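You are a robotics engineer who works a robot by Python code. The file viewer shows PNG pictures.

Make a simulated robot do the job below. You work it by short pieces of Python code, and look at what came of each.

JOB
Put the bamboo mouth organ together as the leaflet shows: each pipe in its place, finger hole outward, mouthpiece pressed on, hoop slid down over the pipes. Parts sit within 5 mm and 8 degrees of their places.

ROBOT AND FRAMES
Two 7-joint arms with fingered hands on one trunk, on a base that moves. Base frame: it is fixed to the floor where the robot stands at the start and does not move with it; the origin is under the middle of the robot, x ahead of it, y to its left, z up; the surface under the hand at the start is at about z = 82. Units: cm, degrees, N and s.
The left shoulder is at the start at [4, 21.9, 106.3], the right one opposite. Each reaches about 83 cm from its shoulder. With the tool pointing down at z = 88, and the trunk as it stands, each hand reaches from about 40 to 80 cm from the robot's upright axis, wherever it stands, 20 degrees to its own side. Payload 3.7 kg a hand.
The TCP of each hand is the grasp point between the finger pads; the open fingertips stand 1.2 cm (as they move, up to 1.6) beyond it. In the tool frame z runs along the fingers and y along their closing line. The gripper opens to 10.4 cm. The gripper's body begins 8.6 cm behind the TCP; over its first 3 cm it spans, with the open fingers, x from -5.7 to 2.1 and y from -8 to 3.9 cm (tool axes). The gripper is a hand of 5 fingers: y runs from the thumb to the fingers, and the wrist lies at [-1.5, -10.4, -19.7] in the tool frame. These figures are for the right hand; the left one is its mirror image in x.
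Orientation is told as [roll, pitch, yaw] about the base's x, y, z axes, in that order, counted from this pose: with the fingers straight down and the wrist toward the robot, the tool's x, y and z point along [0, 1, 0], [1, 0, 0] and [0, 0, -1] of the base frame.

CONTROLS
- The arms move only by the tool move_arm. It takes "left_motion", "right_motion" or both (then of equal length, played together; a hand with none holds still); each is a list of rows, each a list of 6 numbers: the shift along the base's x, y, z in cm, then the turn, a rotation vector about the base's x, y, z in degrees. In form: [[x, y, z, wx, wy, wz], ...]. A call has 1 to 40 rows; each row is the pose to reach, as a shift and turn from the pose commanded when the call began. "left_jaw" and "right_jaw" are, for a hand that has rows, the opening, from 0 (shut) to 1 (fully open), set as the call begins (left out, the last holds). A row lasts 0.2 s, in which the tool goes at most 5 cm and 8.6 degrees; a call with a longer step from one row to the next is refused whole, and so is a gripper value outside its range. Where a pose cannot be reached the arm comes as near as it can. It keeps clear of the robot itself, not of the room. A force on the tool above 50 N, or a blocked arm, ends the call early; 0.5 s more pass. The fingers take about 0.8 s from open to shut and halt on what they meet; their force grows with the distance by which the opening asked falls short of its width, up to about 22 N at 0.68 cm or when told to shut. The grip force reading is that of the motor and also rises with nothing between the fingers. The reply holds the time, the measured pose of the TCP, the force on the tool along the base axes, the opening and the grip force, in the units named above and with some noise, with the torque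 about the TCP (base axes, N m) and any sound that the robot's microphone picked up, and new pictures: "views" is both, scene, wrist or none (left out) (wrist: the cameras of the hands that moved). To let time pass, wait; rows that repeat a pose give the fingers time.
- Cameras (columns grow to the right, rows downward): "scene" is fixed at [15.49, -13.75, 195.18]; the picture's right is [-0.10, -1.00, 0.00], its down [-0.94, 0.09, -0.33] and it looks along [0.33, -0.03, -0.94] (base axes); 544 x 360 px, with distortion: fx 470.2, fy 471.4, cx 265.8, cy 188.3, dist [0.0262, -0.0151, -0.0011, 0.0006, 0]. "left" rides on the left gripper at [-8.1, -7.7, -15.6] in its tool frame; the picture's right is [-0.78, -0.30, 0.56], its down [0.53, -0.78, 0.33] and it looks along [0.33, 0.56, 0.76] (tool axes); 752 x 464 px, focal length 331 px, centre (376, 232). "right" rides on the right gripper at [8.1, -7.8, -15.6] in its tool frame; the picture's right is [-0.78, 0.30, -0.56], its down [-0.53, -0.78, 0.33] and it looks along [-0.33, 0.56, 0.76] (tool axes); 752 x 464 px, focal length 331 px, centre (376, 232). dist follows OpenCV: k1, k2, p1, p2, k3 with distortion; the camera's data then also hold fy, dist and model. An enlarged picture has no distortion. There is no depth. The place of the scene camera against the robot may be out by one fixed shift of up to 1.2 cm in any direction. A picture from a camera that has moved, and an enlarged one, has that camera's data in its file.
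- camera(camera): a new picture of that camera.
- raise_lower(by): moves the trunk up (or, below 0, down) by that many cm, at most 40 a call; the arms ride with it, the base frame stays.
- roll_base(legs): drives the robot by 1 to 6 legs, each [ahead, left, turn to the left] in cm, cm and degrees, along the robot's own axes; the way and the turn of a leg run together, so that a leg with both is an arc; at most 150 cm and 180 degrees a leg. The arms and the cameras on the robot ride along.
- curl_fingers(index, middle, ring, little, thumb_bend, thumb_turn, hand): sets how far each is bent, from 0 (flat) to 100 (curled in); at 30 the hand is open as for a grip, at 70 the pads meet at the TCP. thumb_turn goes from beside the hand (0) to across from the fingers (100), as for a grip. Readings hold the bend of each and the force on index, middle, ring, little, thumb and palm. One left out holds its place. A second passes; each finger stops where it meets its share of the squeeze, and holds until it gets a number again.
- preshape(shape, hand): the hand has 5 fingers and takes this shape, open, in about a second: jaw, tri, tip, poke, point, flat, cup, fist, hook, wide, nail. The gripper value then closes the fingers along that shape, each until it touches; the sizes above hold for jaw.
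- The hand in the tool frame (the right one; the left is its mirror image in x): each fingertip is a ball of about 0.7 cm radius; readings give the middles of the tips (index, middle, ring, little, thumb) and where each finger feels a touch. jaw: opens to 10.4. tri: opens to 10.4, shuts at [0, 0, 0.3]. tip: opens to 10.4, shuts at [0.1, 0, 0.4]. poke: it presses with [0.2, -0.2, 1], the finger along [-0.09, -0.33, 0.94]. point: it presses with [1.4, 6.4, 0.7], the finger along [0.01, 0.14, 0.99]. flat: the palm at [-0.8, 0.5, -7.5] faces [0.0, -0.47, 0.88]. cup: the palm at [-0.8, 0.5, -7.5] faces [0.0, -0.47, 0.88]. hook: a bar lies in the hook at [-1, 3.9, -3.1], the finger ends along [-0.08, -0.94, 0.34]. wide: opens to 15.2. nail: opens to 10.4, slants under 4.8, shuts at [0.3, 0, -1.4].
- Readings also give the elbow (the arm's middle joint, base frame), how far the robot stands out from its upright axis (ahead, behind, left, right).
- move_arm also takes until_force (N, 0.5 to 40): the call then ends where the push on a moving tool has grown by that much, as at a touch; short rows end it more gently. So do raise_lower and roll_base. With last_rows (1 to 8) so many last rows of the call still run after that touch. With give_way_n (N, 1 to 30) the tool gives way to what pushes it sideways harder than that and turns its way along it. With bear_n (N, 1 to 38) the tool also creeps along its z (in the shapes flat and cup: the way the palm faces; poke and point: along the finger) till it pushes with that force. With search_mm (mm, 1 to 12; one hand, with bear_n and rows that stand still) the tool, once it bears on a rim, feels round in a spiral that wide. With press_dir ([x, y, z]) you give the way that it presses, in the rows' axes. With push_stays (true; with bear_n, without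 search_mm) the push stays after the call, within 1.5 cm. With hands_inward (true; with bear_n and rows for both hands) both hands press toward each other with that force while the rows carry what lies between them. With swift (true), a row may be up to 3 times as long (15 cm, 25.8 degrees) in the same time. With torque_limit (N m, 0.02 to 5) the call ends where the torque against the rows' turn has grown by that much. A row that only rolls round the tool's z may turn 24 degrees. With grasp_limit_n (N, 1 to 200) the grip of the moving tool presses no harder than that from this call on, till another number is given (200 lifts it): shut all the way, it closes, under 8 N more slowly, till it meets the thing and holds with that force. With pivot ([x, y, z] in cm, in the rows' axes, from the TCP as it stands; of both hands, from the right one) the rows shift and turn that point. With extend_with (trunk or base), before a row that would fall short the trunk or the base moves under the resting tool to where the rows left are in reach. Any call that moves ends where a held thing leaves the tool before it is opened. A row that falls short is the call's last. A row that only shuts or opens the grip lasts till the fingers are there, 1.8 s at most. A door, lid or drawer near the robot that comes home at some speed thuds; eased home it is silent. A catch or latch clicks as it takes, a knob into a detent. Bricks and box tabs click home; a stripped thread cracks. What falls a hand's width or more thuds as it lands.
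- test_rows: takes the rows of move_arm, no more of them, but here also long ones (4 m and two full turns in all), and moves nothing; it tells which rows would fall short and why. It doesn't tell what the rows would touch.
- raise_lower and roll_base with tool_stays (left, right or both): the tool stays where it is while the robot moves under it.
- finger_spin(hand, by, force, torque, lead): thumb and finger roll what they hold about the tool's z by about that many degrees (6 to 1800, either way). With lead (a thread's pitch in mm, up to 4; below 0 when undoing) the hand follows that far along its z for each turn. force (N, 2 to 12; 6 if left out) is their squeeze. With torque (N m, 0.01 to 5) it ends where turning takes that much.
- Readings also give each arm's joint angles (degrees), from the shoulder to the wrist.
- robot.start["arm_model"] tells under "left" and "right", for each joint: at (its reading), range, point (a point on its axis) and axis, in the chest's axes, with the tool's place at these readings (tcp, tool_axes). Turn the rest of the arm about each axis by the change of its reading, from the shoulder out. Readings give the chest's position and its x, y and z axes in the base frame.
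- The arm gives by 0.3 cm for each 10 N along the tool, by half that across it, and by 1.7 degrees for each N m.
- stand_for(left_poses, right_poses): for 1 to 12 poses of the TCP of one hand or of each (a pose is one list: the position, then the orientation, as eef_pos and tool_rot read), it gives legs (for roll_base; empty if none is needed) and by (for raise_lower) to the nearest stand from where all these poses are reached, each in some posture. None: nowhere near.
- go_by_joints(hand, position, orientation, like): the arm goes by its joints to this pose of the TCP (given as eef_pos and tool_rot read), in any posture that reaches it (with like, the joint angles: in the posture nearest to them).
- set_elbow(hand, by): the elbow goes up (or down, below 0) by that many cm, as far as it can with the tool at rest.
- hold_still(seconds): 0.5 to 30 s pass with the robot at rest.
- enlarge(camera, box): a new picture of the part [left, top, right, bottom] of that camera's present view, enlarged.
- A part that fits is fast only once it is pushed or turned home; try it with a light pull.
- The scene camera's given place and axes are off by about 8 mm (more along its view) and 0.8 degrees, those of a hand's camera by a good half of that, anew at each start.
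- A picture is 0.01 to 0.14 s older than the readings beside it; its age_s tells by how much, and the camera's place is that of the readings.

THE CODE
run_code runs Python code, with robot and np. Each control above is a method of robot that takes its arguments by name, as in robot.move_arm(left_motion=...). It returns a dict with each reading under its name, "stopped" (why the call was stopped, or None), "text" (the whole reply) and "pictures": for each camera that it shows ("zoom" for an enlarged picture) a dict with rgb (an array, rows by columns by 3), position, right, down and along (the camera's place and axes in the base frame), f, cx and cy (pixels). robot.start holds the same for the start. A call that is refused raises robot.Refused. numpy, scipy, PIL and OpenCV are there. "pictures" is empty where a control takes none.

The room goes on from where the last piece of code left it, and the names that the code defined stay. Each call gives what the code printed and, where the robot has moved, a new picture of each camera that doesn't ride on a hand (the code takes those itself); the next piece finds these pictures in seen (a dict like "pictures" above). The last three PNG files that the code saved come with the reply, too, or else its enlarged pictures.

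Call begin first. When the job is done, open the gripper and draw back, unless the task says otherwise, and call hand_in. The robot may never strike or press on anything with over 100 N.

Request:
begin()

```text
The code runs in /workdir/runs/start0.
t: 0.0
left_eef_pos: [41.38, 10.34, 113.84]
left_tool_rot: [0.1, 0.1, 0.1]
left_contact_force: [-0.9, 0.3, 0.1]
left_torque: [0.01, 0.03, 0.02]
left_opening: 10.36
left_grasp_force: 0.1
left_shape: jaw
left_bend: [30.0, 30.0, 30.0, 30.0, 30.0, 97.0]
left_finger forces: [0.0, 0.0, 0.1, 0.1, 0.0, 0.0]
left_fingertips: [[-0.53, 5.72, 0.29], [1.07, 5.91, 0.41], [2.81, 6.02, 0.03], [4.34, 5.7, -1.93], [-0.01, -5.9, 0.18]]
left_joint angles: [113.2, 31.0, -61.3, 106.9, 84.2, -113.7, 71.7]
left_elbow: [29.21, 36.95, 118.33]
right_eef_pos: [47.14, -21.13, 109.56]
right_tool_rot: [-0.1, 0.1, 0.0]
right_contact_force: [-0.1, -0.1, 0.2]
right_torque: [0.01, -0.02, 0.03]
right_opening: 10.36
right_grasp_force: 0.2
right_shape: jaw
right_bend: [30.0, 30.0, 30.0, 30.0, 30.0, 97.0]
right_finger forces: [0.1, 0.1, 0.0, 0.0, 0.0, 0.0]
right_fingertips: [[0.58, 5.8, 0.33], [-1.1, 5.84, 0.39], [-2.81, 5.8, -0.04], [-4.28, 5.72, -1.85], [0.04, -5.94, 0.2]]
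right_joint angles: [95.0, 43.2, -48.9, 106.2, -108.4, 112.4, -129.1]
right_elbow: [27.87, -42.39, 109.92]
trunk travel left (down, up): [-30.0, 17.1]
robot x, y, heading: [-0.2, -0.05, 0.2]
stands out: [54.7, 39.8, 44.0, 50.4]
chest position: [0.2, -0.04, 106.2]
chest axes: [[1.0, 0.0, -0.0017], [0.0, 1.0, 0.0005], [0.0017, -0.0005, 1.0]]
at 0 s; pictures: scene
```

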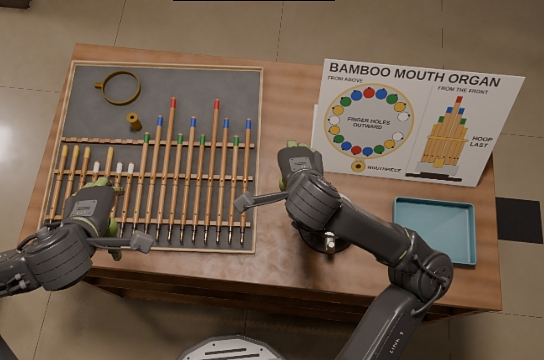

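```python
from PIL import Image
import cv2
def save(p,name):
    Image.fromarray(np.asarray(p['rgb']).astype(np.uint8)).save(name)
r=robot.enlarge(camera='scene',box=[310,50,530,195]); save(r['pictures']['zoom'],'leaf.png'); print(r['text'])
r=robot.enlarge(camera='scene',box=[30,50,280,260]); save(r['pictures']['zoom'],'tray.png')
print({k:(v if k!='rgb' else v.shape) for k,v in r['pictures']['zoom'].items()})
print(robot.start.keys())
print(robot.start['arm_model'])
```

```text
2.49 times; it has an f, cx and cy of its own
{'position': array([ 15.49, -13.75, 195.18]), 'right': array([-0.0974, -0.9952,  0.    ]), 'down': array([-0.9378,  0.0918, -0.3348]), 'along': array([ 0.3332, -0.0326, -0.9423]), 'f': 806.3, 'cx': 460.9, 'cy': 235.7, 'age_s': 0.099, 'rgb': (358, 544, 3)}
dict_keys(['stopped', 'text', 't', 'left_eef_pos', 'left_tool_rot', 'left_contact_force', 'left_torque', 'left_opening', 'left_grasp_force', 'left_shape', 'left_bend', 'left_finger forces', 'left_fingertips', 'left_joint angles', 'left_elbow', 'right_eef_pos', 'right_tool_rot', 'right_contact_force', 'right_torque', 'right_opening', 'right_grasp_force', 'right_shape', 'right_bend', 'right_finger forces', 'right_fingertips', 'right_joint angles', 'right_elbow', 'trunk travel left (down, up)', 'robot x, y, heading', 'stands out', 'chest position', 'chest axes', 'pictures', 'arm_model'])
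{'left': {'at': [113.18, 31.02, -61.28, 106.86, 84.22, -113.73, 71.67], 'range': [[-66.0, 170.0], [-23.0, 147.0], [-147.0, 147.0], [2.0, 144.0], [-164.0, 164.0], [-115.0, 115.0], [-172.0, 172.0]], 'point': [[3.82, 15.11, 0.06], [3.82, 21.96, 0.06], [11.31, 26.87, 3.28], [29.24, 36.81, 12.03], [30.76, 29.23, 17.68], [30.51, 11.94, 27.55], [33.82, 11.93, 23.16]], 'axis': [[0.0, -1.0, 0.0005], [-0.3952, 0.0004, 0.9186], [-0.7872, -0.5155, -0.3384], [0.5741, -0.4121, -0.7076], [0.0127, 0.8685, -0.4955], [-0.7567, -0.3156, -0.5725], [-0.6035, 0.0004, 0.7974]], 'slides': [False, False, False, False, False, False, False], 'tcp': [40.99, 10.42, 7.85], 'tool_axes': [[-0.0007, 1.0, -0.001], [1.0, 0.0007, 0.0021], [0.0021, -0.001, -1.0]]}, 'right': {'at': [95.05, 43.22, -48.89, 106.17, -108.38, 112.38, -129.05], 'range': [[-66.0, 170.0], [-23.0, 147.0], [-147.0, 147.0], [2.0, 144.0], [-164.0, 164.0], [-115.0, 115.0], [-172.0, 172.0]], 'point': [[3.82, -15.01, 0.07], [3.82, -21.86, 0.08], [10.73, -28.38, 0.7], [27.75, -42.48, 3.56], [31.6, -36.76, 10.21], [36.27, -22.46, 23.25], [39.59, -22.46, 18.86]], 'axis': [[0.0, -1.0, 0.0005], [0.0897, -0.0005, -0.996], [0.7258, -0.6847, 0.0657], [-0.516, -0.4788, 0.7103], [0.2347, 0.7184, 0.6548], [-0.6191, 0.6298, -0.4691], [0.6036, -0.0004, -0.7973]], 'slides': [False, False, False, False, False, False, False], 'tcp': [46.76, -20.97, 3.55], 'tool_axes': [[0.0, 1.0, -0.0005], [1.0, 0.0, 0.0023], [0.0023, -0.0005, -1.0]]}}
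at 0 s; pictures: leaf.png, tray.png
```

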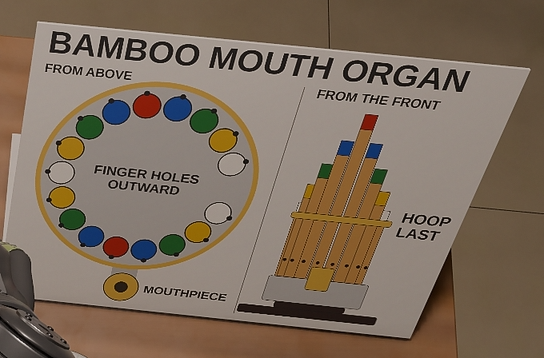

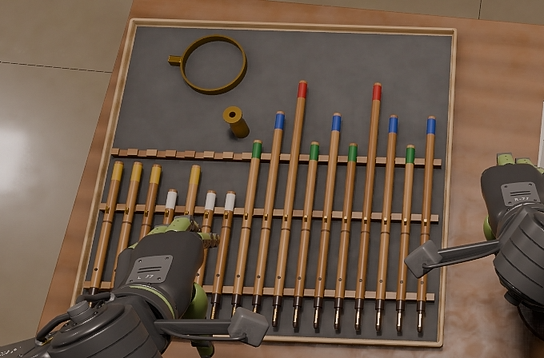

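```python
for c in ['left','right']:
    r=robot.camera(camera=c); save(r['pictures'][c],c+'.png'); print({k:(v if k!='rgb' else v.shape) for k,v in r['pictures'][c].items()})
r=robot.enlarge(camera='scene',box=[320,80,425,180]); save(r['pictures']['zoom'],'leaf.png'); print(r['text'])
```

```text
{'position': array([ 33.64,   2.05, 129.37]), 'right': array([-0.296 , -0.7767, -0.556 ]), 'down': array([-0.7771,  0.5343, -0.3326]), 'along': array([ 0.5555,  0.3337, -0.7617]), 'f': 330.9, 'cx': 376.0, 'cy': 232.0, 'age_s': 0.048, 'rgb': (464, 752, 3)}
{'position': array([ 39.23, -12.92, 125.18]), 'right': array([ 0.2974, -0.777 ,  0.5549]), 'down': array([-0.7785, -0.5338, -0.3302]), 'along': array([ 0.5528, -0.3338, -0.7635]), 'f': 330.9, 'cx': 376.0, 'cy': 232.0, 'age_s': 0.048, 'rgb': (464, 752, 3)}
3.60 times; it has an f, cx and cy of its own
at 0 s; pictures: left.png, right.png, leaf.png
```

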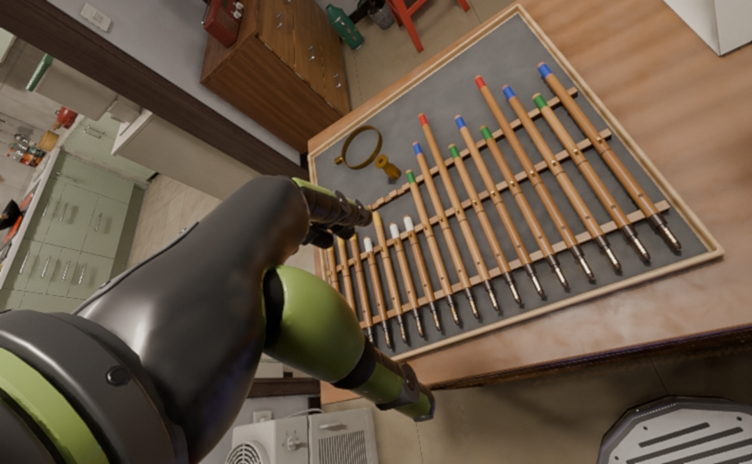

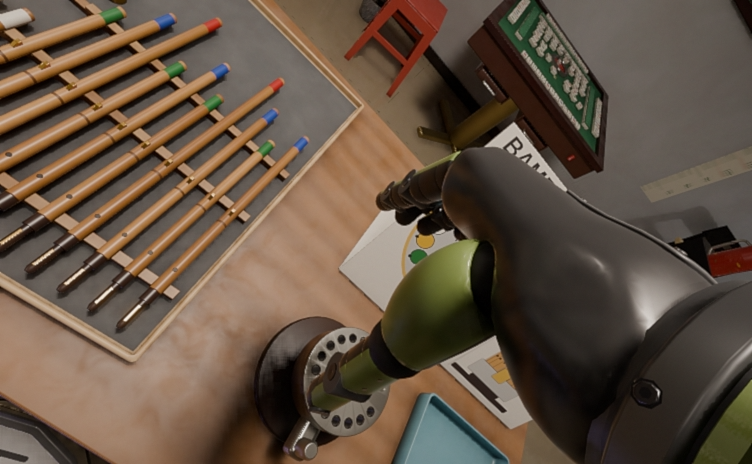

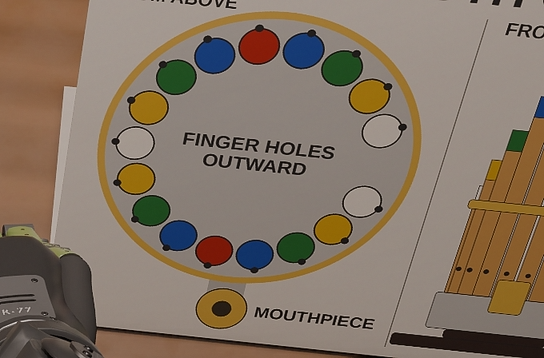

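```python
from scipy.spatial.transform import Rotation as Rot
import json, time
R0=np.array([[0,1,0],[1,0,0],[0,0,-1]],float).T  # columns tool axes
def rpy2R(rpy): return Rot.from_euler('xyz',rpy,degrees=True).as_matrix()@R0
def R2rpy(R): return Rot.from_matrix(R@R0.T).as_euler('xyz',degrees=True)
def lin(d,w=(0,0,0),n=None,step=4.0,astep=7.5):
    d=np.array(d,float);w=np.array(w,float)
    if n is None: n=max(1,int(np.ceil(max(np.linalg.norm(d)/step,np.linalg.norm(w)/astep))))
    return [list(map(float,np.r_[d*(i+1)/n,w*(i+1)/n])) for i in range(n)]
L=lin([-6,34,4],n=10); Rr=lin([-12,-28,8],n=10)
print(robot.test_rows(left_motion=L,right_motion=Rr)['text'])
r=robot.move_arm(left_motion=L,right_motion=Rr); print(r['text'])
```

```text
every row is in reach
left fingertips at the last pose, as now bent (base frame): [[41.1, 43.8, 117.7], [41.2, 45.5, 117.6], [41.3, 47.2, 118.0], [41.0, 48.7, 119.9], [29.4, 44.4, 117.8]]
right fingertips at the last pose, as now bent (base frame): [[40.8, -48.4, 117.3], [40.9, -50.1, 117.2], [40.9, -51.8, 117.6], [40.7, -53.3, 119.5], [29.1, -49.0, 117.4]]
t: 3.1
left_eef_pos: [35.31, 44.48, 117.97]
left_tool_rot: [0.1, 0.1, 0.1]
left_contact_force: [0.0, -0.6, 0.8]
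left_torque: [0.04, -0.02, -0.01]
left_opening: 10.36
left_grasp_force: 0.0
left_shape: jaw
left_bend: [30.0, 30.0, 30.0, 30.0, 30.0, 97.0]
left_finger forces: [0.0, 0.0, 0.1, 0.0, 0.0, 0.1]
left_fingertips: [[-0.53, 5.72, 0.29], [1.07, 5.91, 0.41], [2.81, 6.02, 0.03], [4.34, 5.7, -1.93], [-0.01, -5.9, 0.18]]
left_joint angles: [130.8, 76.2, -71.0, 93.5, 92.4, -112.7, 17.9]
left_elbow: [10.76, 52.23, 112.85]
right_eef_pos: [34.94, -49.07, 117.77]
right_tool_rot: [-0.1, 0.1, 0.0]
right_contact_force: [-0.2, 0.2, -0.1]
right_torque: [-0.02, 0.02, 0.0]
right_opening: 10.37
right_grasp_force: 0.0
right_shape: jaw
right_bend: [30.0, 30.0, 30.0, 30.0, 30.0, 97.0]
right_finger forces: [0.1, 0.0, 0.0, 0.0, 0.1, 0.0]
right_fingertips: [[0.58, 5.8, 0.33], [-1.1, 5.84, 0.39], [-2.81, 5.8, -0.04], [-4.28, 5.72, -1.85], [0.04, -5.94, 0.2]]
right_joint angles: [119.9, 77.0, -57.1, 86.7, -93.4, 115.9, -171.5]
right_elbow: [11.15, -52.39, 111.7]
left joints allow a turn about the tool's z of: [70.0, -50.0]
right joints allow a turn about the tool's z of: [50.0, 0.0]
trunk travel left (down, up): [-30.0, 17.1]
robot x, y, heading: [-0.2, -0.05, 0.2]
stands out: [42.9, 39.9, 58.4, 58.4]
chest position: [-0.05, -0.02, 106.17]
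chest axes: [[1.0, 0.0, -0.0001], [0.0, 1.0, 0.0001], [0.0001, -0.0001, 1.0]]
at 3 s; pictures: scene
```

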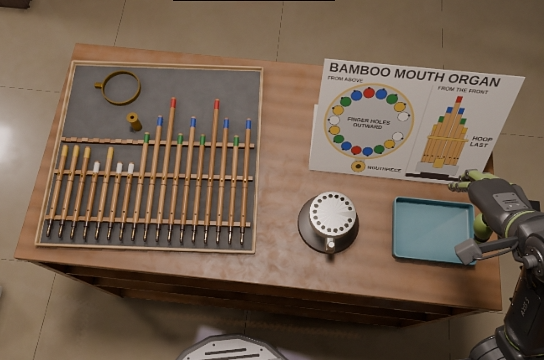

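```python
Z={}
def zoom(cam,box,name):
    r=robot.enlarge(camera=cam,box=box); p=r['pictures']['zoom']; save(p,name+'.png'); Z[name]=p; return p
zoom('scene',[285,185,375,260],'chest0')
zoom('scene',[40,130,160,255],'pipesL')
zoom('scene',[125,90,265,255],'pipesR')
```

```text
at 3 s; pictures: chest0.png, pipesL.png, pipesR.png
```

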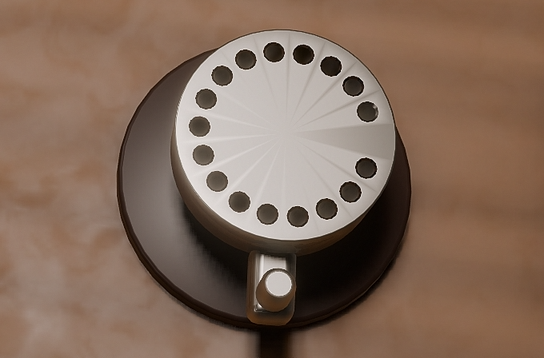

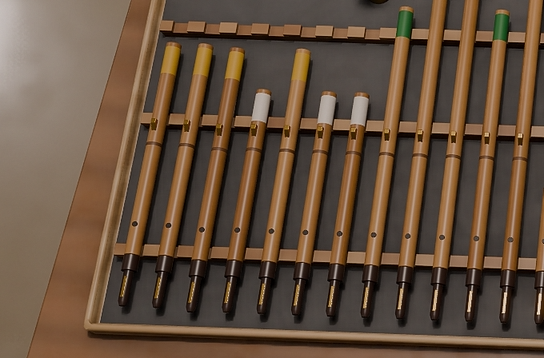

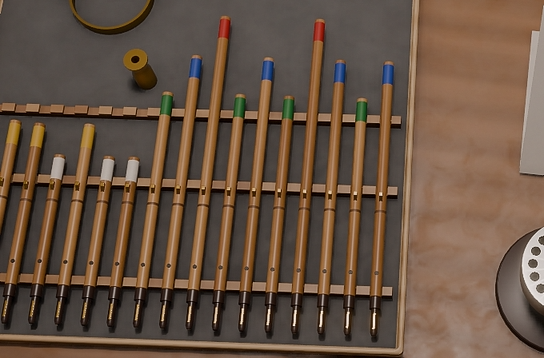

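```python
def ray(p,u,v):
    d=np.array(p['along'])+np.array(p['right'])*(u-p['cx'])/p['f']+np.array(p['down'])*(v-p['cy'])/p['f']
    return np.array(p['position'],float), d/np.linalg.norm(d)
def onz(p,u,v,z):
    o,d=ray(p,u,v); return o+d*(z-o[2])/d[2]
def proj(p,X):
    X=np.asarray(X,float)-np.array(p['position']); z=X@np.array(p['along'])
    return np.stack([p['cx']+p['f']*(X@np.array(p['right']))/z,p['cy']+p['f']*(X@np.array(p['down']))/z],-1)
def tri(obs):
    A=np.zeros((3,3));b=np.zeros(3)
    for p,u,v in obs:
        o,d=ray(p,u,v);M=np.eye(3)-np.outer(d,d);A+=M;b+=M@o
    X=np.linalg.solve(A,b)
    return X,[np.round(proj(p,X)-[u,v],1) for p,u,v in obs]
np.set_printoptions(precision=2,suppress=True,linewidth=160)
p=Z['chest0']
for z in (88,90): print(z,onz(p,283,135,z),onz(p,199,126,z),onz(p,277,283,z+1),onz(p,274,52,z),onz(p,303,54,z))
print('base',onz(p,117,190,83),onz(p,411,190,83))
p=Z['pipesR']
for uv in [(374,336),(389,63),(320,334),(320,19),(347,335),(361,99),(87,124),(83,326),(132,157),(138,327)]: print(uv,onz(p,*uv,84.5))
print('mouth',onz(p,134,59,86.5))
s=dict(seen['scene']); print({k:v for k,v in s.items() if k!='rgb'})
for uv in [(15,258),(501,310),(76,43),(393,197),(475,266),(310,168),(477,186)]: print(uv,onz(s,*uv,82))
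```

```text
88 [ 45.6  -32.54  88.  ] [ 46.47 -28.46  88.  ] [ 38.02 -31.01  89.  ] [ 49.94 -32.72  88.  ] [ 49.7  -34.15  88.  ]
90 [ 45.04 -32.19  90.  ] [ 45.89 -28.19  90.  ] [ 37.6  -30.69  91.  ] [ 49.3  -32.37  90.  ] [ 49.06 -33.77  90.  ]
base [ 44.92 -24.5   83.  ] [ 43.45 -39.54  83.  ]
(374, 336) [ 40.94 -10.5   84.5 ]
(389, 63) [ 74.25 -15.01  84.5 ]
(320, 334) [41.74 -4.6  84.5 ]
(320, 19) [81.11 -7.09 84.5 ]
(347, 335) [41.34 -7.55 84.5 ]
(361, 99) [ 69.79 -11.27  84.5 ]
(87, 124) [69.68 21.22 84.5 ]
(83, 326) [45.18 21.35 84.5 ]
(132, 157) [64.92 15.93 84.5 ]
(138, 327) [44.48 15.31 84.5 ]
mouth [76.67 15.14 86.5 ]
{'position': array([ 15.49, -13.75, 195.18]), 'right': array([-0.1, -1. ,  0. ]), 'down': array([-0.94,  0.09, -0.33]), 'along': array([ 0.33, -0.03, -0.94]), 'f': 470.2, 'cx': 265.8, 'cy': 188.3, 'fy': 471.4, 'dist': array([ 0.03, -0.02, -0.  ,  0.  ,  0.  ]), 'model': 'radial', 'age_s': 0.05}
(15, 258) [43.57 44.65 82.  ]
(501, 310) [ 20.08 -69.48  82.  ]
(76, 43) [104.85  32.23  82.  ]
(393, 197) [ 50.03 -49.56  82.  ]
(475, 266) [ 30.79 -65.96  82.  ]
(310, 168) [ 59.96 -29.62  82.  ]
(477, 186) [ 50.87 -71.51  82.  ]
at 3 s; pictures: none, as the robot has not moved
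```

```python
from scipy.optimize import least_squares
AM=robot.start['arm_model']
class Arm:
    def __init__(s,side):
        m=AM[side]; s.side=side
        s.at=np.array(m['at']); s.rng=np.array(m['range']); s.pt=np.array(m['point']); s.ax=np.array(m['axis']); s.ax/=np.linalg.norm(s.ax,axis=1)[:,None]
        s.tcp=np.array(m['tcp']); s.T=np.array(m['tool_axes']).T
    def fk(s,q,full=False):
        R=np.eye(3);t=np.zeros(3);P=[];A=[]
        for i in range(7):
            P.append(R@s.pt[i]+t);A.append(R@s.ax[i])
            a=np.radians(q[i]-s.at[i]);k=s.ax[i]
            K=np.array([[0,-k[2],k[1]],[k[2],0,-k[0]],[-k[1],k[0],0]])
            Ri=np.eye(3)+np.sin(a)*K+(1-np.cos(a))*K@K
            t=t+R@(s.pt[i]-Ri@s.pt[i]);R=R@Ri
        p=R@s.tcp+t;Rt=R@s.T
        if full: return p,Rt,np.array(P),np.array(A)
        return p,Rt
    def ik(s,p,R,q0,iters=60,margin=2):
        q=np.array(q0,float);lo=s.rng[:,0]+margin;hi=s.rng[:,1]-margin;mid=(lo+hi)/2;q=np.clip(q,lo,hi)
        for it in range(iters):
            pc,Rc,P,A=s.fk(q,True)
            e=np.r_[p-pc,20*Rot.from_matrix(R@Rc.T).as_rotvec()]
            if np.linalg.norm(e)<0.02: return q,0.0
            J=np.vstack([np.cross(A,pc-P).T,20*A.T])
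            free=np.ones(7,bool)
            for _ in range(3):
                Jf=J*free
                dq=Jf.T@np.linalg.solve(Jf@Jf.T+2.0*np.eye(6),e)
                dq=np.degrees(dq); m=np.abs(dq).max()
                if m>15: dq*=15/m
                bad=((q>=hi-1e-6)&(dq>0))|((q<=lo+1e-6)&(dq<0))
                if not bad.any(): break
                free&=~bad
            q=np.clip(q+dq,lo,hi)
        return q,float(np.linalg.norm(e))
ARM={'left':Arm('left'),'right':Arm('right')}
ST={}
def upd(r):
    for k,v in r.items():
        if k not in('pictures','text'): ST[k]=v
    return r
r=upd(robot.hold_still(seconds=0.5))
def chest(): return np.array(ST['chest position']),np.array(ST['chest axes']).T
def pose(h): return np.array(ST[h+'_eef_pos'],float),rpy2R(ST[h+'_tool_rot'])
for h in ARM:
    p,R=ARM[h].fk(ST[h+'_joint angles']);c,C=chest();print(C@p+c,R2rpy(C@R),ST[h+'_eef_pos'])
    p,R,P,A=ARM[h].fk(ST[h+'_joint angles'],True); print('in tool',(P[4:]-p)@R,A[4:]@R)
print(r['text'])
```

```text
[ 35.03  44.41 118.04] [0.05 0.   0.03] [35.31, 44.47, 117.98]
in tool [[  7.15 -19.78  -3.06]
 [  1.51 -10.45 -19.72]
 [  1.5   -7.14 -15.33]] [[ 0.28 -0.47  0.84]
 [-0.95 -0.25  0.18]
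 [ 0.   -0.6  -0.8 ]]
[ 34.71 -49.   117.88] [-0.02 -0.03 -0.05] [34.93, -49.06, 117.78]
in tool [[ -4.15 -19.36  -2.12]
 [ -1.5  -10.45 -19.72]
 [ -1.5   -7.13 -15.33]] [[ 0.13  0.45 -0.88]
 [ 0.99 -0.12  0.09]
 [-0.    0.6   0.8 ]]
t: 3.7
left_eef_pos: [35.31, 44.47, 117.98]
left_tool_rot: [0.1, 0.1, 0.1]
left_contact_force: [-0.1, 0.6, 0.2]
left_mean force: [-0.03, 0.06, -0.24]
left_torque: [-0.01, 0.0, 0.03]
left_opening: 10.36
left_grasp_force: 0.0
left_shape: jaw
left_bend: [30.0, 30.0, 30.0, 30.0, 30.0, 97.0]
left_finger forces: [0.0, 0.0, 0.0, 0.1, 0.1, 0.0]
left_fingertips: [[-0.53, 5.72, 0.29], [1.07, 5.91, 0.41], [2.81, 6.02, 0.03], [4.34, 5.7, -1.93], [-0.01, -5.9, 0.18]]
left_joint angles: [130.8, 76.2, -71.0, 93.5, 92.4, -112.7, 17.9]
left_elbow: [10.76, 52.23, 112.85]
right_eef_pos: [34.93, -49.06, 117.78]
right_tool_rot: [-0.1, 0.1, 0.0]
right_contact_force: [0.9, -0.4, 0.0]
right_mean force: [0.14, -0.19, 0.07]
right_torque: [0.0, -0.04, -0.02]
right_opening: 10.37
right_grasp_force: 0.1
right_shape: jaw
right_bend: [30.0, 30.0, 30.0, 30.0, 30.0, 97.0]
right_finger forces: [0.0, 0.0, 0.1, 0.0, 0.0, 0.1]
right_fingertips: [[0.58, 5.8, 0.33], [-1.1, 5.84, 0.39], [-2.81, 5.8, -0.04], [-4.28, 5.72, -1.85], [0.04, -5.94, 0.2]]
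right_joint angles: [119.9, 77.0, -57.1, 86.7, -93.4, 115.9, -171.5]
right_elbow: [11.15, -52.39, 111.7]
trunk travel left (down, up): [-30.0, 17.1]
robot x, y, heading: [-0.2, -0.05, 0.2]
stands out: [42.9, 39.9, 58.4, 58.4]
chest position: [-0.06, -0.02, 106.17]
chest axes: [[1.0, 0.0, 0.0], [0.0, 1.0, 0.0001], [0.0, -0.0001, 1.0]]
at 4 s; pictures: scene
```

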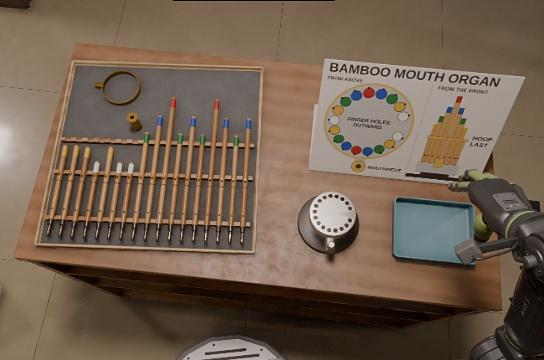

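```python
def rv(R): return np.degrees(Rot.from_matrix(R).as_rotvec())
def RV(w): return Rot.from_rotvec(np.radians(np.array(w,float))).as_matrix()
def rows_to(p0,R0_,wps,step=4.0,astep=7.5):
    rows=[];pc,Rc=p0,R0_
    for p,R in wps:
        p=np.array(p,float);w=rv(R@Rc.T)
        n=max(1,int(np.ceil(max(np.linalg.norm(p-pc)/step,np.linalg.norm(w)/astep))))
        for i in range(1,n+1):
            pi=pc+(p-pc)*i/n;Ri=RV(w*i/n)@Rc
            rows.append([float(x) for x in np.r_[pi-p0,rv(Ri@R0_.T)]])
        pc,Rc=p,R
    return rows
def brief(h):
    return f"{h[0]} p={np.array(ST[h+'_eef_pos'])} rot={ST[h+'_tool_rot']} F={ST[h+'_contact_force']} open={ST[h+'_opening']} gf={ST[h+'_grasp_force']} q={ST[h+'_joint angles']} stop={ST.get('stopped')}"
def path(h,wps,step=4.0,astep=7.5,test=True,**kw):
    p0,R_=pose(h);rows=rows_to(p0,R_,wps,step,astep)
    if len(rows)>40: raise Exception('too many rows %d'%len(rows))
    if test:
        t=robot.test_rows(**{h+'_motion':rows})['text']
        if not t.startswith('every row is in reach'): raise Exception(t)
    if 'jaw' in kw: kw[h+'_jaw']=kw.pop('jaw')
    r=upd(robot.move_arm(**{h+'_motion':rows},**kw))
    if r['stopped']: print('STOPPED',r['stopped'])
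    return r
def goto(h,p,R=None,**kw):
    if R is None: R=pose(h)[1]
    elif np.shape(R)==(3,): R=rpy2R(R)
    return path(h,[(p,R)],**kw)
def cam(c,name=None):
    p=robot.camera(camera=c)['pictures'][c]
    if name: save(p,name+'.png');Z[name]=p
    return p
def zoom(c,box,name=None):
    p=robot.enlarge(camera=c,box=[int(round(b)) for b in box])['pictures']['zoom']
    if name: save(p,name+'.png');Z[name]=p
    return p
def zoomat(c,X,k=4,name=None,p=None):
    if p is None: p=cam(c)
    H,W=p['rgb'].shape[:2];u,v=proj(p,X);w,hh=W/k/2,H/k/2
    u=np.clip(u,w,W-w);v=np.clip(v,hh,H-hh)
    return zoom(c,[u-w,v-hh,u+w,v+hh],name)
r=goto('right',[36,-46,100],[0,0,0]);print(brief('right'))
upd(robot.preshape(shape='tri',hand='right'))
p=cam('right','right'); zoomat('right',[45,-32,88],3,'c1',p)
```

```text
r p=[ 36.07 -46.03 100.07] rot=[-0.1, 0.1, 0.0] F=[0.3, 0.0, -0.1] open=10.37 gf=0.1 q=[99.2, 99.5, -69.4, 114.5, -88.8, 82.0, -164.2] stop=None
at 7 s; pictures: scene, right.png, c1.png
```

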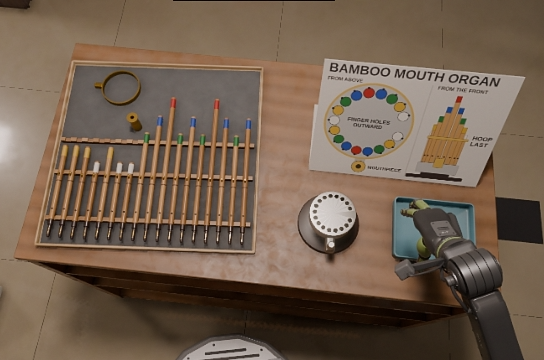

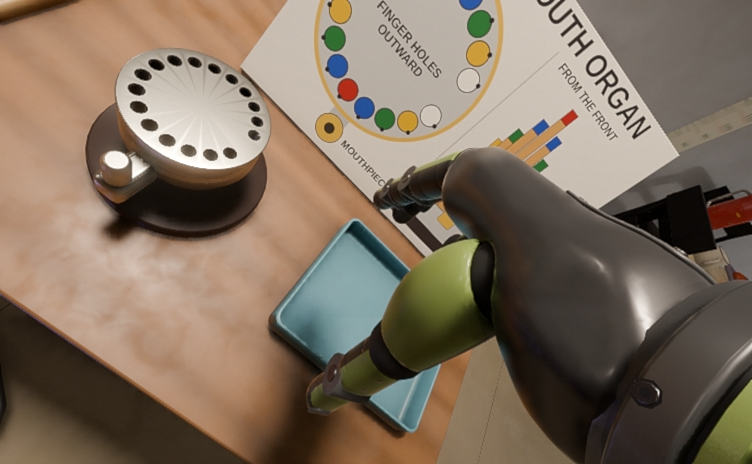

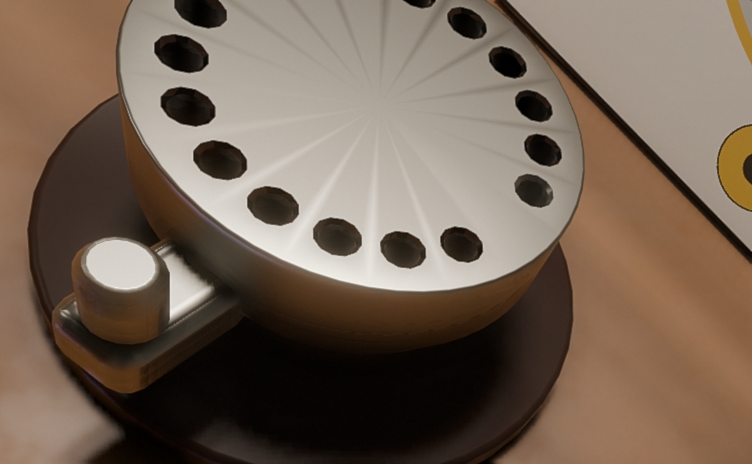

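```python
CAMP={'right':np.array([8.1,-7.8,-15.6]),'left':np.array([-8.1,-7.7,-15.6])}
def camR(h):
    if h=='right': M=np.array([[-0.777,0.2974,-0.5549],[-0.5338,-0.7785,0.3302],[-0.3338,0.5528,0.7635]]).T
    else: M=np.array([[-0.777,-0.2974,0.5549],[0.5338,-0.7785,0.3302],[0.3338,0.5528,0.7635]]).T
    u,s,vt=np.linalg.svd(M);return u@vt
def viewpose(h,R,X,uv,dist):
    d=np.array([(uv[0]-376)/331,(uv[1]-232)/331,1]);d/=np.linalg.norm(d)
    return np.array(X)-R@(CAMP[h]+camR(h)@d*dist)
def ikw(h,p,R,q0=None,**k):
    c,C=chest()
    if q0 is None: q0=ST[h+'_joint angles']
    return ARM[h].ik(C.T@(np.array(p)-c),C.T@R,q0,**k)
CC=np.array([45.3,-32.3,89.5])
VIEWS=[]
def grab(h,X,k=2.5,name=None):
    upd(robot.hold_still(seconds=0.5))
    p=cam(h); z=zoomat(h,X,k,name,p)
    z['tool']=pose(h); z['h']=h; p['tool']=pose(h); p['h']=h; z['full']=p
    return z
for rpy,uv,d in [([0,0,0],(200,140),26),([0,-25,0],(200,140),26),([0,-25,35],(200,140),26),([0,0,45],(200,140),27),([0,-45,45],(200,200),27),([20,-10,20],(180,140),27),([-20,-10,30],(250,100),28),([0,-50,70],(180,250),28),([0,0,80],(250,110),30)]:
    R=rpy2R(rpy);p=viewpose('right',R,CC,uv,d);q,e=ikw('right',p,R)
    print(rpy,p,'cam',p+R@CAMP['right'],'wrist',p+R@[-1.5,-10.4,-19.7],np.round(q),round(e,2))
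```

```text
[0, 0, 0] [ 39.48 -45.48  95.46] cam [ 31.68 -37.38 111.06] wrist [ 29.08 -46.98 115.16] [  95.   97.  -76.  114.  -94.   72. -162.] 0.0
[0, -25, 0] [ 37.51 -45.48  92.44] cam [ 23.84 -37.38 103.28] wrist [ 19.75 -46.98 105.9 ] [  97.  118.  -94.  129. -110.   33. -159.] 0.0
[0, -25, 35] [ 46.47 -47.56  92.44] cam [ 30.64 -48.77 103.28] wrist [ 32.79 -58.97 105.9 ] [ -24.  132.  -32.   87. -127.  -55. -123.] 0.0
[0, 0, 45] [ 50.27 -46.24  96.28] cam [ 39.02 -46.03 111.88] wrist [ 43.97 -54.66 115.98] [ 149.   74. -145.  106.  -96.   51. -170.] 12.09
[0, -45, 45] [ 47.15 -46.3   93.34] cam [ 29.72 -52.27  98.85] wrist [ 33.16 -62.41  99.91] [ -17.   99.   -7.   76. -162.  -60. -110.] 0.0
[20, -10, 20] [ 45.26 -49.17  90.19] cam [ 34.42 -50.69 106.  ] wrist [ 35.48 -61.4  106.11] [ 156.   98. -145.  102.  -88.   58. -170.] 8.51
[-20, -10, 30] [ 39.87 -46.87  96.53] cam [ 24.95 -40.54 106.88] wrist [ 25.47 -49.03 113.46] [   4.  145.  -40.  117. -135.  -20. -127.] 0.0
[0, -50, 70] [ 52.14 -44.02  96.46] cam [ 38.73 -57.19 100.51] wrist [ 46.11 -65.   101.15] [  93.   54. -126.   23. -153. -105. -102.] 0.0
[0, 0, 80] [ 55.43 -45.72  96.51] cam [ 46.1  -52.   112.11] wrist [ 55.1  -56.22 116.21] [ 139.   73. -145.  112. -124.   30. -170.] 21.59
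at 7 s; pictures: none, as the robot has not moved
```

```python
def rotm(k,a):
    a=np.asarray(a,float);K=np.array([[0,-k[2],k[1]],[k[2],0,-k[0]],[-k[1],k[0],0]])
    return np.eye(3)+np.sin(a)[...,None,None]*K+(1-np.cos(a))[...,None,None]*(K@K)
def ang1(k,u,v):
    up=u-(u@k)[...,None]*k;vp=v-(v@k)[...,None]*k
    return np.arctan2(np.cross(up,vp)@k,(up*vp).sum(-1))
def decomp(Rs,k1,k2,k3):
    v=Rs@k3;d=k1@k2
    al=(d*(k2@k3)-v@k1)/(d*d-1);be=(d*(v@k1)-k2@k3)/(d*d-1);cr=np.cross(k1,k2)
    g2=(1-al**2-be**2-2*al*be*d)/(cr@cr);g=np.sqrt(np.clip(g2,0,None));out=[]
    for sg in(1,-1):
        c=al[:,None]*k1+be[:,None]*k2+(sg*g)[:,None]*cr
        a2=ang1(k2,np.broadcast_to(k3,c.shape),c);a1=ang1(k1,c,v)
        R3=np.swapaxes(rotm(k1,a1)@rotm(k2,a2),-1,-2)@Rs
        u=np.cross(k3,k2);u/=np.linalg.norm(u)
        a3=ang1(k3,np.broadcast_to(u,c.shape),R3@u)
        out.append(np.degrees(np.stack([a1,a2,a3],-1)))
    return out
def allik(h,p,R,n=72,ch=None):
    """returns q (m,7), margin (m,), elbow(m,3) in the base frame"""
    s=ARM[h];c,C=ch if ch is not None else chest()
    p=C.T@(np.array(p,float)-c);R=C.T@R
    S=s.pt[1];W0=s.pt[5];wt=s.T.T@(W0-s.tcp);W=p+R@wt;D=np.linalg.norm(W-S)
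    if not hasattr(s,'tab'):
        qq=np.linspace(12,160,600);ww=s.pt[3]+rotm(s.ax[3],np.radians(qq-s.at[3]))@(W0-s.pt[3]);s.tab=(np.linalg.norm(ww-S,axis=1)[::-1],qq[::-1])
    if D>s.tab[0][-1] or D<s.tab[0][0]: return np.zeros((0,7)),np.zeros(0),np.zeros((0,3))
    q4=np.interp(D,*s.tab);R4=rotm(s.ax[3],np.radians(q4-s.at[3]));w=s.pt[3]+R4@(W0-s.pt[3])-S
    a=w/np.linalg.norm(w);b=(W-S)/D;ax=np.cross(a,b);Rb=rotm(ax/max(np.linalg.norm(ax),1e-9),np.arctan2(np.linalg.norm(ax),a@b))
    Rs=rotm(b,np.linspace(0,2*np.pi,n,endpoint=False))@Rb
    E=S+Rs@(s.pt[3]-S)
    Rw=np.swapaxes(Rs@R4,-1,-2)@(R@s.T.T)
    Q=[];EE=[]
    for A in decomp(Rs,*s.ax[:3]):
        for B in decomp(Rw,*s.ax[4:]):
            Q.append(np.c_[A+s.at[:3],np.full(n,q4),B+s.at[4:]]);EE.append(E)
    Q=np.vstack(Q);EE=np.vstack(EE);mid=s.rng.mean(1);Q=(Q-mid+180)%360-180+mid
    m=np.minimum(Q-s.rng[:,0],s.rng[:,1]-Q).min(1);ok=m>0
    return Q[ok],m[ok],EE[ok]@C.T+c
def best(h,p,R,sign=None,ch=None,zmin=92):
    Q,m,E=allik(h,p,R,ch=ch);c,C=ch if ch is not None else chest()
    El=(E-c)@C;sy=1 if h=='left' else -1
    ok=(E[:,2]>zmin)|(El[:,0]<12)
    ok&=(El[:,1]*sy>24)|(El[:,0]>22)
    if sign: ok&=Q[:,5]*sign>0
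    if not ok.any(): return None,-1,None
    i=np.argmax(np.where(ok,m,-1));return Q[i],m[i],E[i]
for rpy,uv,d in [([0,0,0],(200,140),26),([0,-25,0],(200,140),26),([0,-25,35],(200,140),26),([0,0,45],(200,140),27),([0,-45,45],(200,200),27),([20,-10,20],(180,140),27),([-20,-10,30],(250,100),28),([0,-50,70],(180,250),28),([0,0,80],(250,110),30)]:
    R=rpy2R(rpy);p=viewpose('right',R,CC,uv,d)
    for sg in (1,-1):
        q,m,E=best('right',p,R,sg)
        if q is not None: print(rpy,sg,np.round(q),round(m),np.round(E),np.linalg.norm(ARM['right'].fk(q)[0]+chest()[0]-p).round(2))
```

```text
[0, 0, 0] 1 [145.  -1. 121. 114.  84.  55.  74.] 22 [ 23. -23. 131.] 0.01
[0, 0, 0] -1 [-17.  80.  44. 114.  80. -83.  17.] 30 [  4. -53. 101.] 0.02
[0, -25, 0] 1 [120.   2. 108. 129. 125.  99.  46.] 15 [ 32. -25. 121.] 0.01
[0, -25, 0] -1 [-18.  46.  54. 129.  66. -74.   1.] 15 [ -1. -46.  86.] 0.02
[0, -25, 35] 1 [ 53.  94. -56.  87. -34.  47. 115.] 53 [  4. -54. 107.] 0.01
[0, -25, 35] -1 [ -1.  73.  21.  87. 115. -63. -48.] 49 [  5. -52.  97.] 0.02
[0, 0, 45] 1 [ 111.   71. -100.   68.  -60.   77.  132.] 38 [ 15. -51. 110.] 0.01
[0, 0, 45] -1 [ 111.   71. -100.   68.  120.  -77.  -48.] 38 [ 15. -51. 110.] 0.02
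[0, -45, 45] 1 [ -9.  85.   4.  76. -10.  59.  88.] 56 [  5. -53. 103.] 0.01
[0, -45, 45] -1 [ 10.  59.  22.  76. 124. -74. -66.] 40 [  8. -49.  91.] 0.02
[20, -10, 20] 1 [-19. 105.  -0.  76. -19.  54. 127.] 42 [  8. -53. 113.] 0.01
[20, -10, 20] -1 [ 22.  80.  -9.  76. 119. -70. -31.] 45 [  8. -53. 101.] 0.02
[-20, -10, 30] 1 [ 33. 121. -40. 116. -60.  26. 144.] 26 [ -3. -50. 120.] 0.01
[-20, -10, 30] -1 [-36.  73.  63. 116.  86. -69. -23.] 28 [  0. -53.  99.] 0.02
[0, -50, 70] 1 [ 84.  56. -92.  22.   0. 104.  84.] 11 [ 23. -47. 104.] 0.01
[0, -50, 70] -1 [  75.   54.  -54.   22.  152. -105.  -90.] 10 [ 23. -47. 102.] 0.02
at 7 s; pictures: none, as the robot has not moved
```

```python
goto('right',[32,-48,116],[0,-10,15])
R=rpy2R([0,-10,15]);p=np.array([32,-48,116.])
Q,m,E=allik('right',p,R)
for q,mm,e in list(zip(Q,m,E))[::3]:
    if q[5]<0 and mm>8: print(np.round(q),round(mm),np.round(e))
print(brief('right'))
```

```text
Traceback (most recent call last):
  File "code10", line 2, in <module>
    goto('right',[32,-48,116],[0,-10,15])
    ~~~~^^^^^^^^^^^^^^^^^^^^^^^^^^^^^^^^^
  File "code7", line 29, in goto
    return path(h,[(p,R)],**kw)
  File "code7", line 21, in path
    if not t.startswith('every row is in reach'): raise Exception(t)
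                                                  ^^^^^^^^^^^^^^^^^^
Exception: right hand would fall short: row 3, 4, 5 (row 3: joint 7 at its end (1 is at the shoulder); short by 3.1 cm and 3.0 degrees; another posture of the arm reaches the last pose; with extend_with the robot looks for a place from which the rows are in reach)
right fingertips at the last pose, as now bent (base frame): [[37.4, -45.7, 116.5], [37.9, -47.3, 116.4], [31.1, -50.8, 120.9], [31.2, -52.0, 121.2], [26.4, -49.4, 114.6]]
at 7 s; pictures: scene
```

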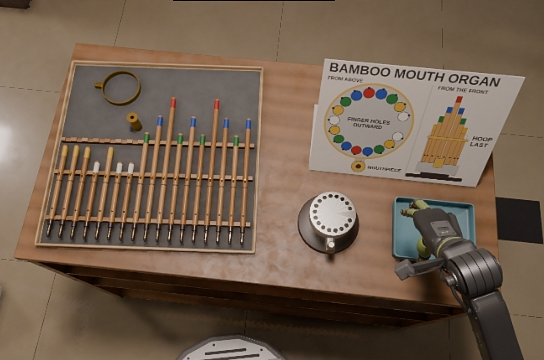

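```python
goto('right',[34,-48,115],[0,-10,0])
R=rpy2R([0,-10,15]);p=np.array([34,-48,116.])
Q,m,E=allik('right',p,R)
for q,mm,e in list(zip(Q,m,E))[::3]:
    if q[5]<0 and mm>8: print(np.round(q),round(mm),np.round(e))
print(brief('right'))
```

```text
[ 143.   -0.   84.   92.  -97. -106. -103.] 9 [ 23. -24. 131.]
[ 153.   -0.   95.   92. -107.  -95. -101.] 17 [ 18. -24. 134.]
[ 115.   87.  -56.   92.  101. -102.   -3.] 13 [  6. -53. 108.]
[ 30. 137. -23.  92. 155. -61. -34.] 9 [ -6. -44. 126.]
[ 35. 127. -16.  92. 141. -67. -23.] 20 [ -5. -48. 122.]
[ 39. 117.  -8.  92. 128. -75. -15.] 30 [ -4. -50. 118.]
[ 41. 106.   1.  92. 117. -85.  -9.] 30 [ -1. -52. 114.]
[ 31.  96.  22.  92. 107. -95.  -5.] 20 [  3. -53. 110.]
r p=[ 33.98 -48.   114.85] rot=[0.3, -10.2, 0.0] F=[-0.3, -0.5, -0.1] open=10.2 gf=0.1 q=[108.5, 89.4, -49.6, 101.6, -87.8, 101.6, -167.5] stop=None
at 8 s; pictures: scene
```

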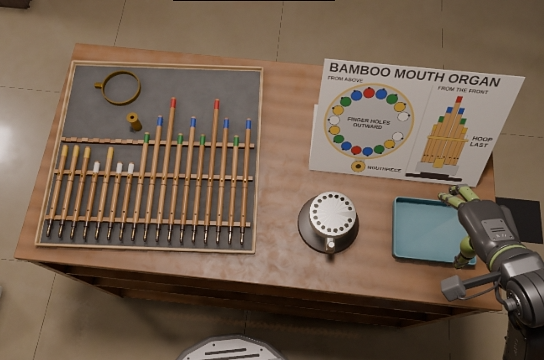

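```python
try:
    r=upd(robot.go_by_joints(hand='right',position=[34,-48,116],orientation=[0,-10,15],like=[41,106,1,92,117,-85,-9]));print(r['text'][:300])
except robot.Refused as e: print('refused',e)
print(brief('right'))
```

```text
t: 14.4
left_eef_pos: [35.19, 44.41, 118.02]
left_tool_rot: [0.1, 0.0, 0.1]
left_contact_force: [-0.1, -0.1, 0.1]
left_torque: [0.03, -0.02, -0.02]
left_opening: 10.36
left_grasp_force: 0.0
left_shape: jaw
left_bend: [30.0, 30.0, 30.0, 30.0, 30.0, 97.0]
left_finger forces: [0.0, 0.0, 0.1, 0.1, 0.1, 
r p=[ 33.89 -47.93 115.95] rot=[0.1, -10.2, 14.8] F=[-0.7, -0.4, 0.5] open=10.2 gf=0.1 q=[39.8, 116.2, -7.7, 92.3, 127.4, -76.1, -14.1] stop=None
at 14 s; pictures: scene
```

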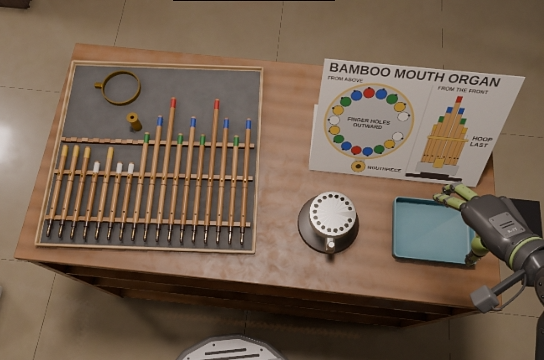

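```python
for rpy,uv,d in [([0,0,0],(200,140),27),([0,-25,0],(200,140),27),([0,-25,35],(200,140),26),([0,-48,45],(200,200),27),([-20,-10,30],(250,100),28),([0,0,35],(200,140),28),([20,-10,20],(180,140),30)]:
    R=rpy2R(rpy);p=viewpose('right',R,CC,uv,d)
    try: goto('right',p,R)
    except Exception as e: print(rpy,str(e)[:200]);continue
    z=grab('right',CC,3,'v%d'%len(VIEWS));VIEWS.append(z);print(brief('right'))
def sheet(ims,name,cols=2,sc=1.0):
    ims=[np.asarray(i['rgb'] if isinstance(i,dict) else i) for i in ims]
    H=max(i.shape[0] for i in ims);W=max(i.shape[1] for i in ims);rows=(len(ims)+cols-1)//cols
    o=np.zeros((rows*H,cols*W,3),np.uint8)
    for k,i in enumerate(ims): o[k//cols*H:k//cols*H+i.shape[0],k%cols*W:k%cols*W+i.shape[1]]=i
    if sc!=1: o=cv2.resize(o,None,fx=sc,fy=sc,interpolation=cv2.INTER_AREA)
    Image.fromarray(o).save(name+'.png')
import os,glob
for f in glob.glob('v?.png'): os.remove(f)
sheet(VIEWS,'sheet',3,0.6)
```

```text
r p=[ 39.   -45.74  96.39] rot=[0.1, 0.4, 0.1] F=[1.4, -0.1, -0.5] open=10.2 gf=0.0 q=[31.4, 112.0, -26.6, 113.3, 100.8, -52.8, 15.3] stop=None
r p=[ 36.66 -45.78  92.99] rot=[-0.2, -25.3, 0.1] F=[0.2, 0.4, -0.1] open=10.2 gf=0.0 q=[58.0, 123.3, -70.9, 130.3, 61.9, -13.3, 39.3] stop=None
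r p=[ 46.6  -47.34  92.43] rot=[0.1, -24.9, 34.7] F=[0.4, -0.3, -0.2] open=10.2 gf=0.0 q=[-19.3, 128.3, -29.3, 87.5, 44.6, 50.6, 61.6] stop=None
r p=[ 46.92 -46.38  92.78] rot=[-0.3, -48.1, 45.5] F=[0.7, -0.1, -0.4] open=10.2 gf=0.1 q=[-27.8, 110.5, -15.4, 75.9, 43.3, 69.3, 54.1] stop=None
r p=[ 39.89 -46.99  96.63] rot=[-20.0, -10.0, 30.2] F=[-0.2, 0.1, -0.3] open=10.2 gf=0.1 q=[5.0, 145.3, -40.8, 116.4, 42.7, 20.5, 55.2] stop=None
r p=[ 47.53 -47.26  97.11] rot=[0.0, 0.2, 34.8] F=[0.1, -0.3, -1.0] open=10.2 gf=0.1 q=[-25.1, 145.3, -24.0, 78.7, 22.2, 54.0, 93.6] stop=None
r p=[ 44.09 -51.33  92.01] rot=[20.0, -9.9, 20.2] F=[-0.1, 0.3, -0.8] open=10.2 gf=0.0 q=[-23.3, 123.9, -23.4, 72.6, 20.6, 59.4, 102.1] stop=None
at 29 s; pictures: scene, sheet.png
```

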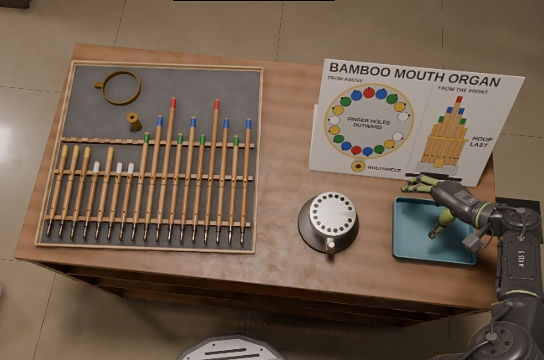

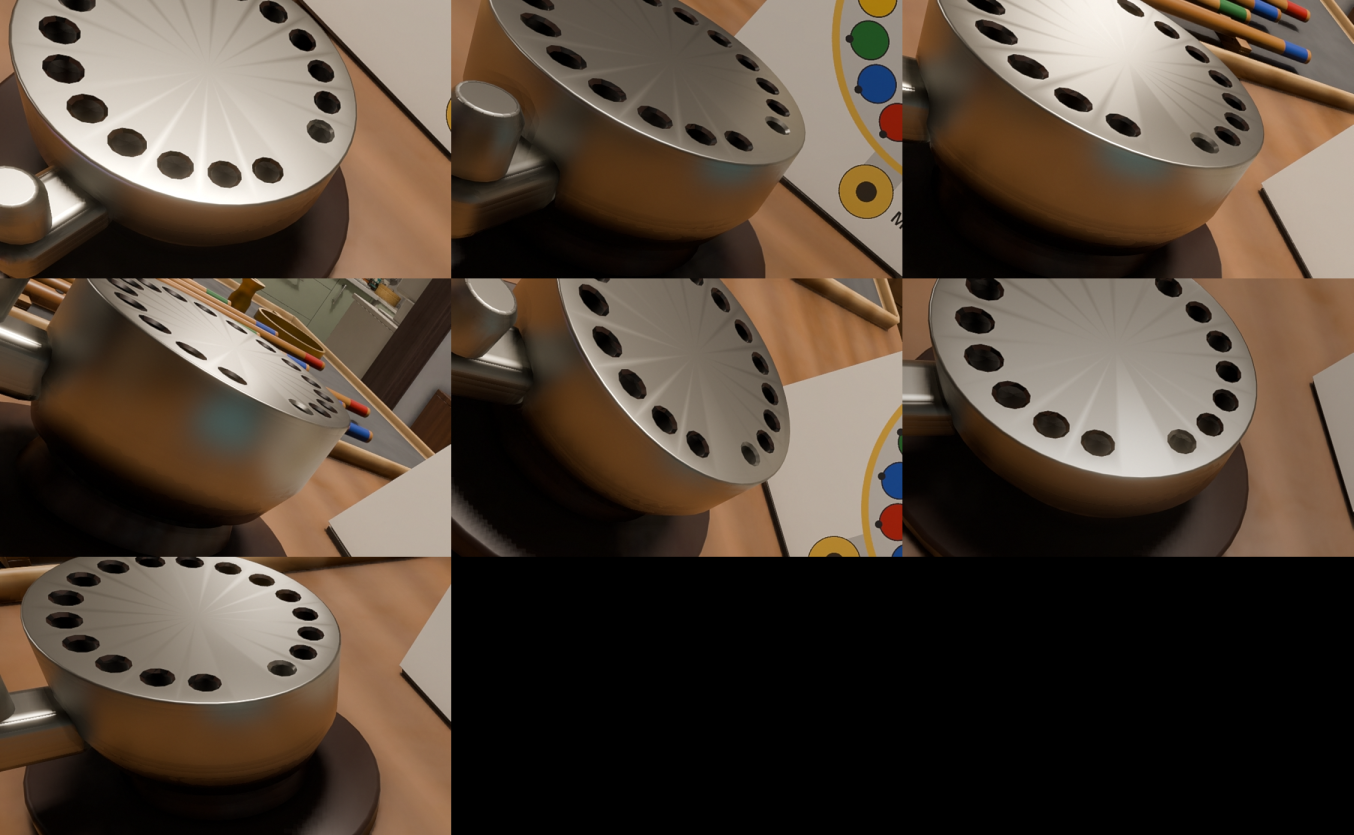

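```python
print(tri([(VIEWS[0],350,103),(VIEWS[2],376,83),(VIEWS[6],333,88),(VIEWS[5],360,100)]))
def holes(p,amin=150,amax=5000):
    g=cv2.cvtColor(np.asarray(p['rgb']).astype(np.uint8),cv2.COLOR_RGB2GRAY).astype(np.float32)
    bg=cv2.morphologyEx(g,cv2.MORPH_CLOSE,cv2.getStructuringElement(cv2.MORPH_ELLIPSE,(81,81)))
    m=((g<0.55*bg)&(bg>70)).astype(np.uint8)
    cs,_=cv2.findContours(m,cv2.RETR_EXTERNAL,cv2.CHAIN_APPROX_NONE);out=[]
    for c in cs:
        a=cv2.contourArea(c)
        if a<amin or a>amax or len(c)<20: continue
        x,y,w,hh=cv2.boundingRect(c)
        if x<1 or y<1 or x+w>g.shape[1]-1 or y+hh>g.shape[0]-1: continue
        e=cv2.fitEllipse(c);ea=np.pi*e[1][0]*e[1][1]/4
        if abs(a/ea-1)>0.04 or a/cv2.contourArea(cv2.convexHull(c))<0.93: continue
        out.append((e[0][0]+0.5,e[0][1]+0.5,max(e[1]),min(e[1])))
    return np.array(out)
for v in VIEWS:
    v['holes']=holes(v);print(len(v['holes']))
X0,_=tri([(VIEWS[0],350,103),(VIEWS[2],376,83),(VIEWS[6],333,88),(VIEWS[5],360,100)])
for k in (0,6):
    v=VIEWS[k]
    P=np.array([onz(v,u,w,X0[2]) for u,w,_,_ in v['holes']])-X0
    o=np.argsort(np.arctan2(P[:,1],P[:,0]))
    print(np.c_[np.degrees(np.arctan2(P[:,1],P[:,0])),np.hypot(P[:,0],P[:,1]),v['holes'][:,2]/v['f']*np.linalg.norm(P+X0-v['position'],axis=1)][o].T)
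```

```text
(array([ 45.31, -30.94,  92.54]), [array([-15.5,   5.9]), array([21.8, -3.4]), array([-10.6,   6.3]), array([9.9, 3.2])])
12
10
10
3
11
11
15
[[-176.81 -157.13 -137.88 -118.92  -81.3   -62.25  -43.12  -23.78   -4.15  121.02  142.22  162.97]
 [   3.99    4.08    4.16    4.22    4.23    4.21    4.17    4.11    4.03    3.76    3.81    3.9 ]
 [   1.53    1.41    1.31    1.24    1.17    1.22    1.26    1.31    1.39    1.8     1.75    1.65]]
[[-176.9  -157.23 -138.12 -119.39  -82.21  -63.17  -43.79  -24.     -3.85   16.64   37.2   100.    121.2   142.28  162.93]
 [   4.13    4.23    4.31    4.36    4.35    4.29    4.22    4.14    4.06    4.      3.95    3.88    3.9     3.95    4.03]
 [   1.72    1.63    1.53    1.42    1.25    1.27    1.26    1.29    1.32    1.38    1.45    1.7     1.77    1.79    1.77]]
at 29 s; pictures: none, as the robot has not moved
```

```python
HE={'left':np.zeros(6),'right':np.zeros(6)}
def fix(p,he=None):
    """camera data corrected by a hand-eye offset given in the camera's axes"""
    if he is None: he=HE[p['h']]
    M=np.array([p['right'],p['down'],p['along']],float).T;u,s,vt=np.linalg.svd(M);M=u@vt
    M2=M@RV(he[3:]);q=dict(p);q['position']=np.array(p['position'])+M@he[:3];q['right'],q['down'],q['along']=M2.T
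    return q
def ringpts(g,k=np.arange(1,18)):
    a=np.radians(g[4]+20*np.asarray(k));return np.stack([g[0]+g[3]*np.cos(a),g[1]+g[3]*np.sin(a),g[2]+0*a],-1)
G=np.array([45.31,-30.94,92.54,4.1,-100.5])
def assoc(v,G):
    q=fix(v);P=np.array([onz(q,u,w,G[2]) for u,w,_,_ in v['holes']]);H=ringpts(G)
    D=np.linalg.norm(P[:,None]-H[None],axis=2);k=D.argmin(1);ok=D.min(1)<0.6
    v['k']=k[ok]+1;v['uv']=v['holes'][ok,:2]
def res(x,views):
    out=[]
    for v in views:
        he=x[5:11] if v['h']=='right' else x[11:17]
        q=fix(v,he);out.append((proj(q,ringpts(x[:5],v['k']))-v['uv']).ravel())
    return np.r_[np.concatenate(out),x[5:17]*np.array([2,2,2,2,2,2]*2)]
vs=[v for i,v in enumerate(VIEWS) if i!=3]
for it in range(2):
    for v in vs: assoc(v,G)
    s=least_squares(res,np.r_[G,HE['right'],HE['left']],args=(vs,),loss='soft_l1',f_scale=2)
    G=s.x[:5];HE['right']=s.x[5:11]
    print(s.x,np.std(s.fun),[len(v['k']) for v in vs])
for v in vs:
    d=proj(fix(v),ringpts(G,v['k']))-v['uv'];print(d.mean(0),d.std(0))
```

```text
[ 45.16 -31.93  91.79   3.96 -99.89   0.29   0.52   1.05  -0.04  -0.59  -0.78   0.     0.     0.     0.     0.     0.  ] 4.8447485445016385 [12, 0, 2, 1, 8, 15]
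[  45.32  -32.     91.47    4.   -100.44    0.16    0.29    0.81   -0.94    0.26   -1.1     0.      0.      0.      0.      0.      0.  ] 1.3212463045632477 [12, 8, 8, 11, 11, 15]
[-1.15 -1.05] [0.37 0.89]
[ 2.08 -0.35] [1.23 0.87]
[ 0.05 -1.57] [0.17 0.9 ]
[-0.26 -0.45] [0.6 0.9]
[-0.02  1.57] [0.5  0.71]
[0.19 1.38] [0.28 1.52]
at 29 s; pictures: none, as the robot has not moved
```

```python
SP=[]
z=grab('right',[39,-31,88],3);SP.append(z)
R=rpy2R([0,-50,35]);p=np.array([39.,-47,89.5]);
goto('right',[41,-50,95],R);goto('right',p,R);print(brief('right'))
z=grab('right',[43,-31,87],2.2);SP.append(z)
sheet(SP,'sheet',1)
```

```text
r p=[ 39.12 -46.88  89.5 ] rot=[0.3, -49.9, 35.2] F=[0.3, -0.1, 0.4] open=10.16 gf=0.0 q=[26.4, 107.7, -69.0, 94.6, 42.4, 59.6, 43.2] stop=None
at 33 s; pictures: scene, sheet.png
```

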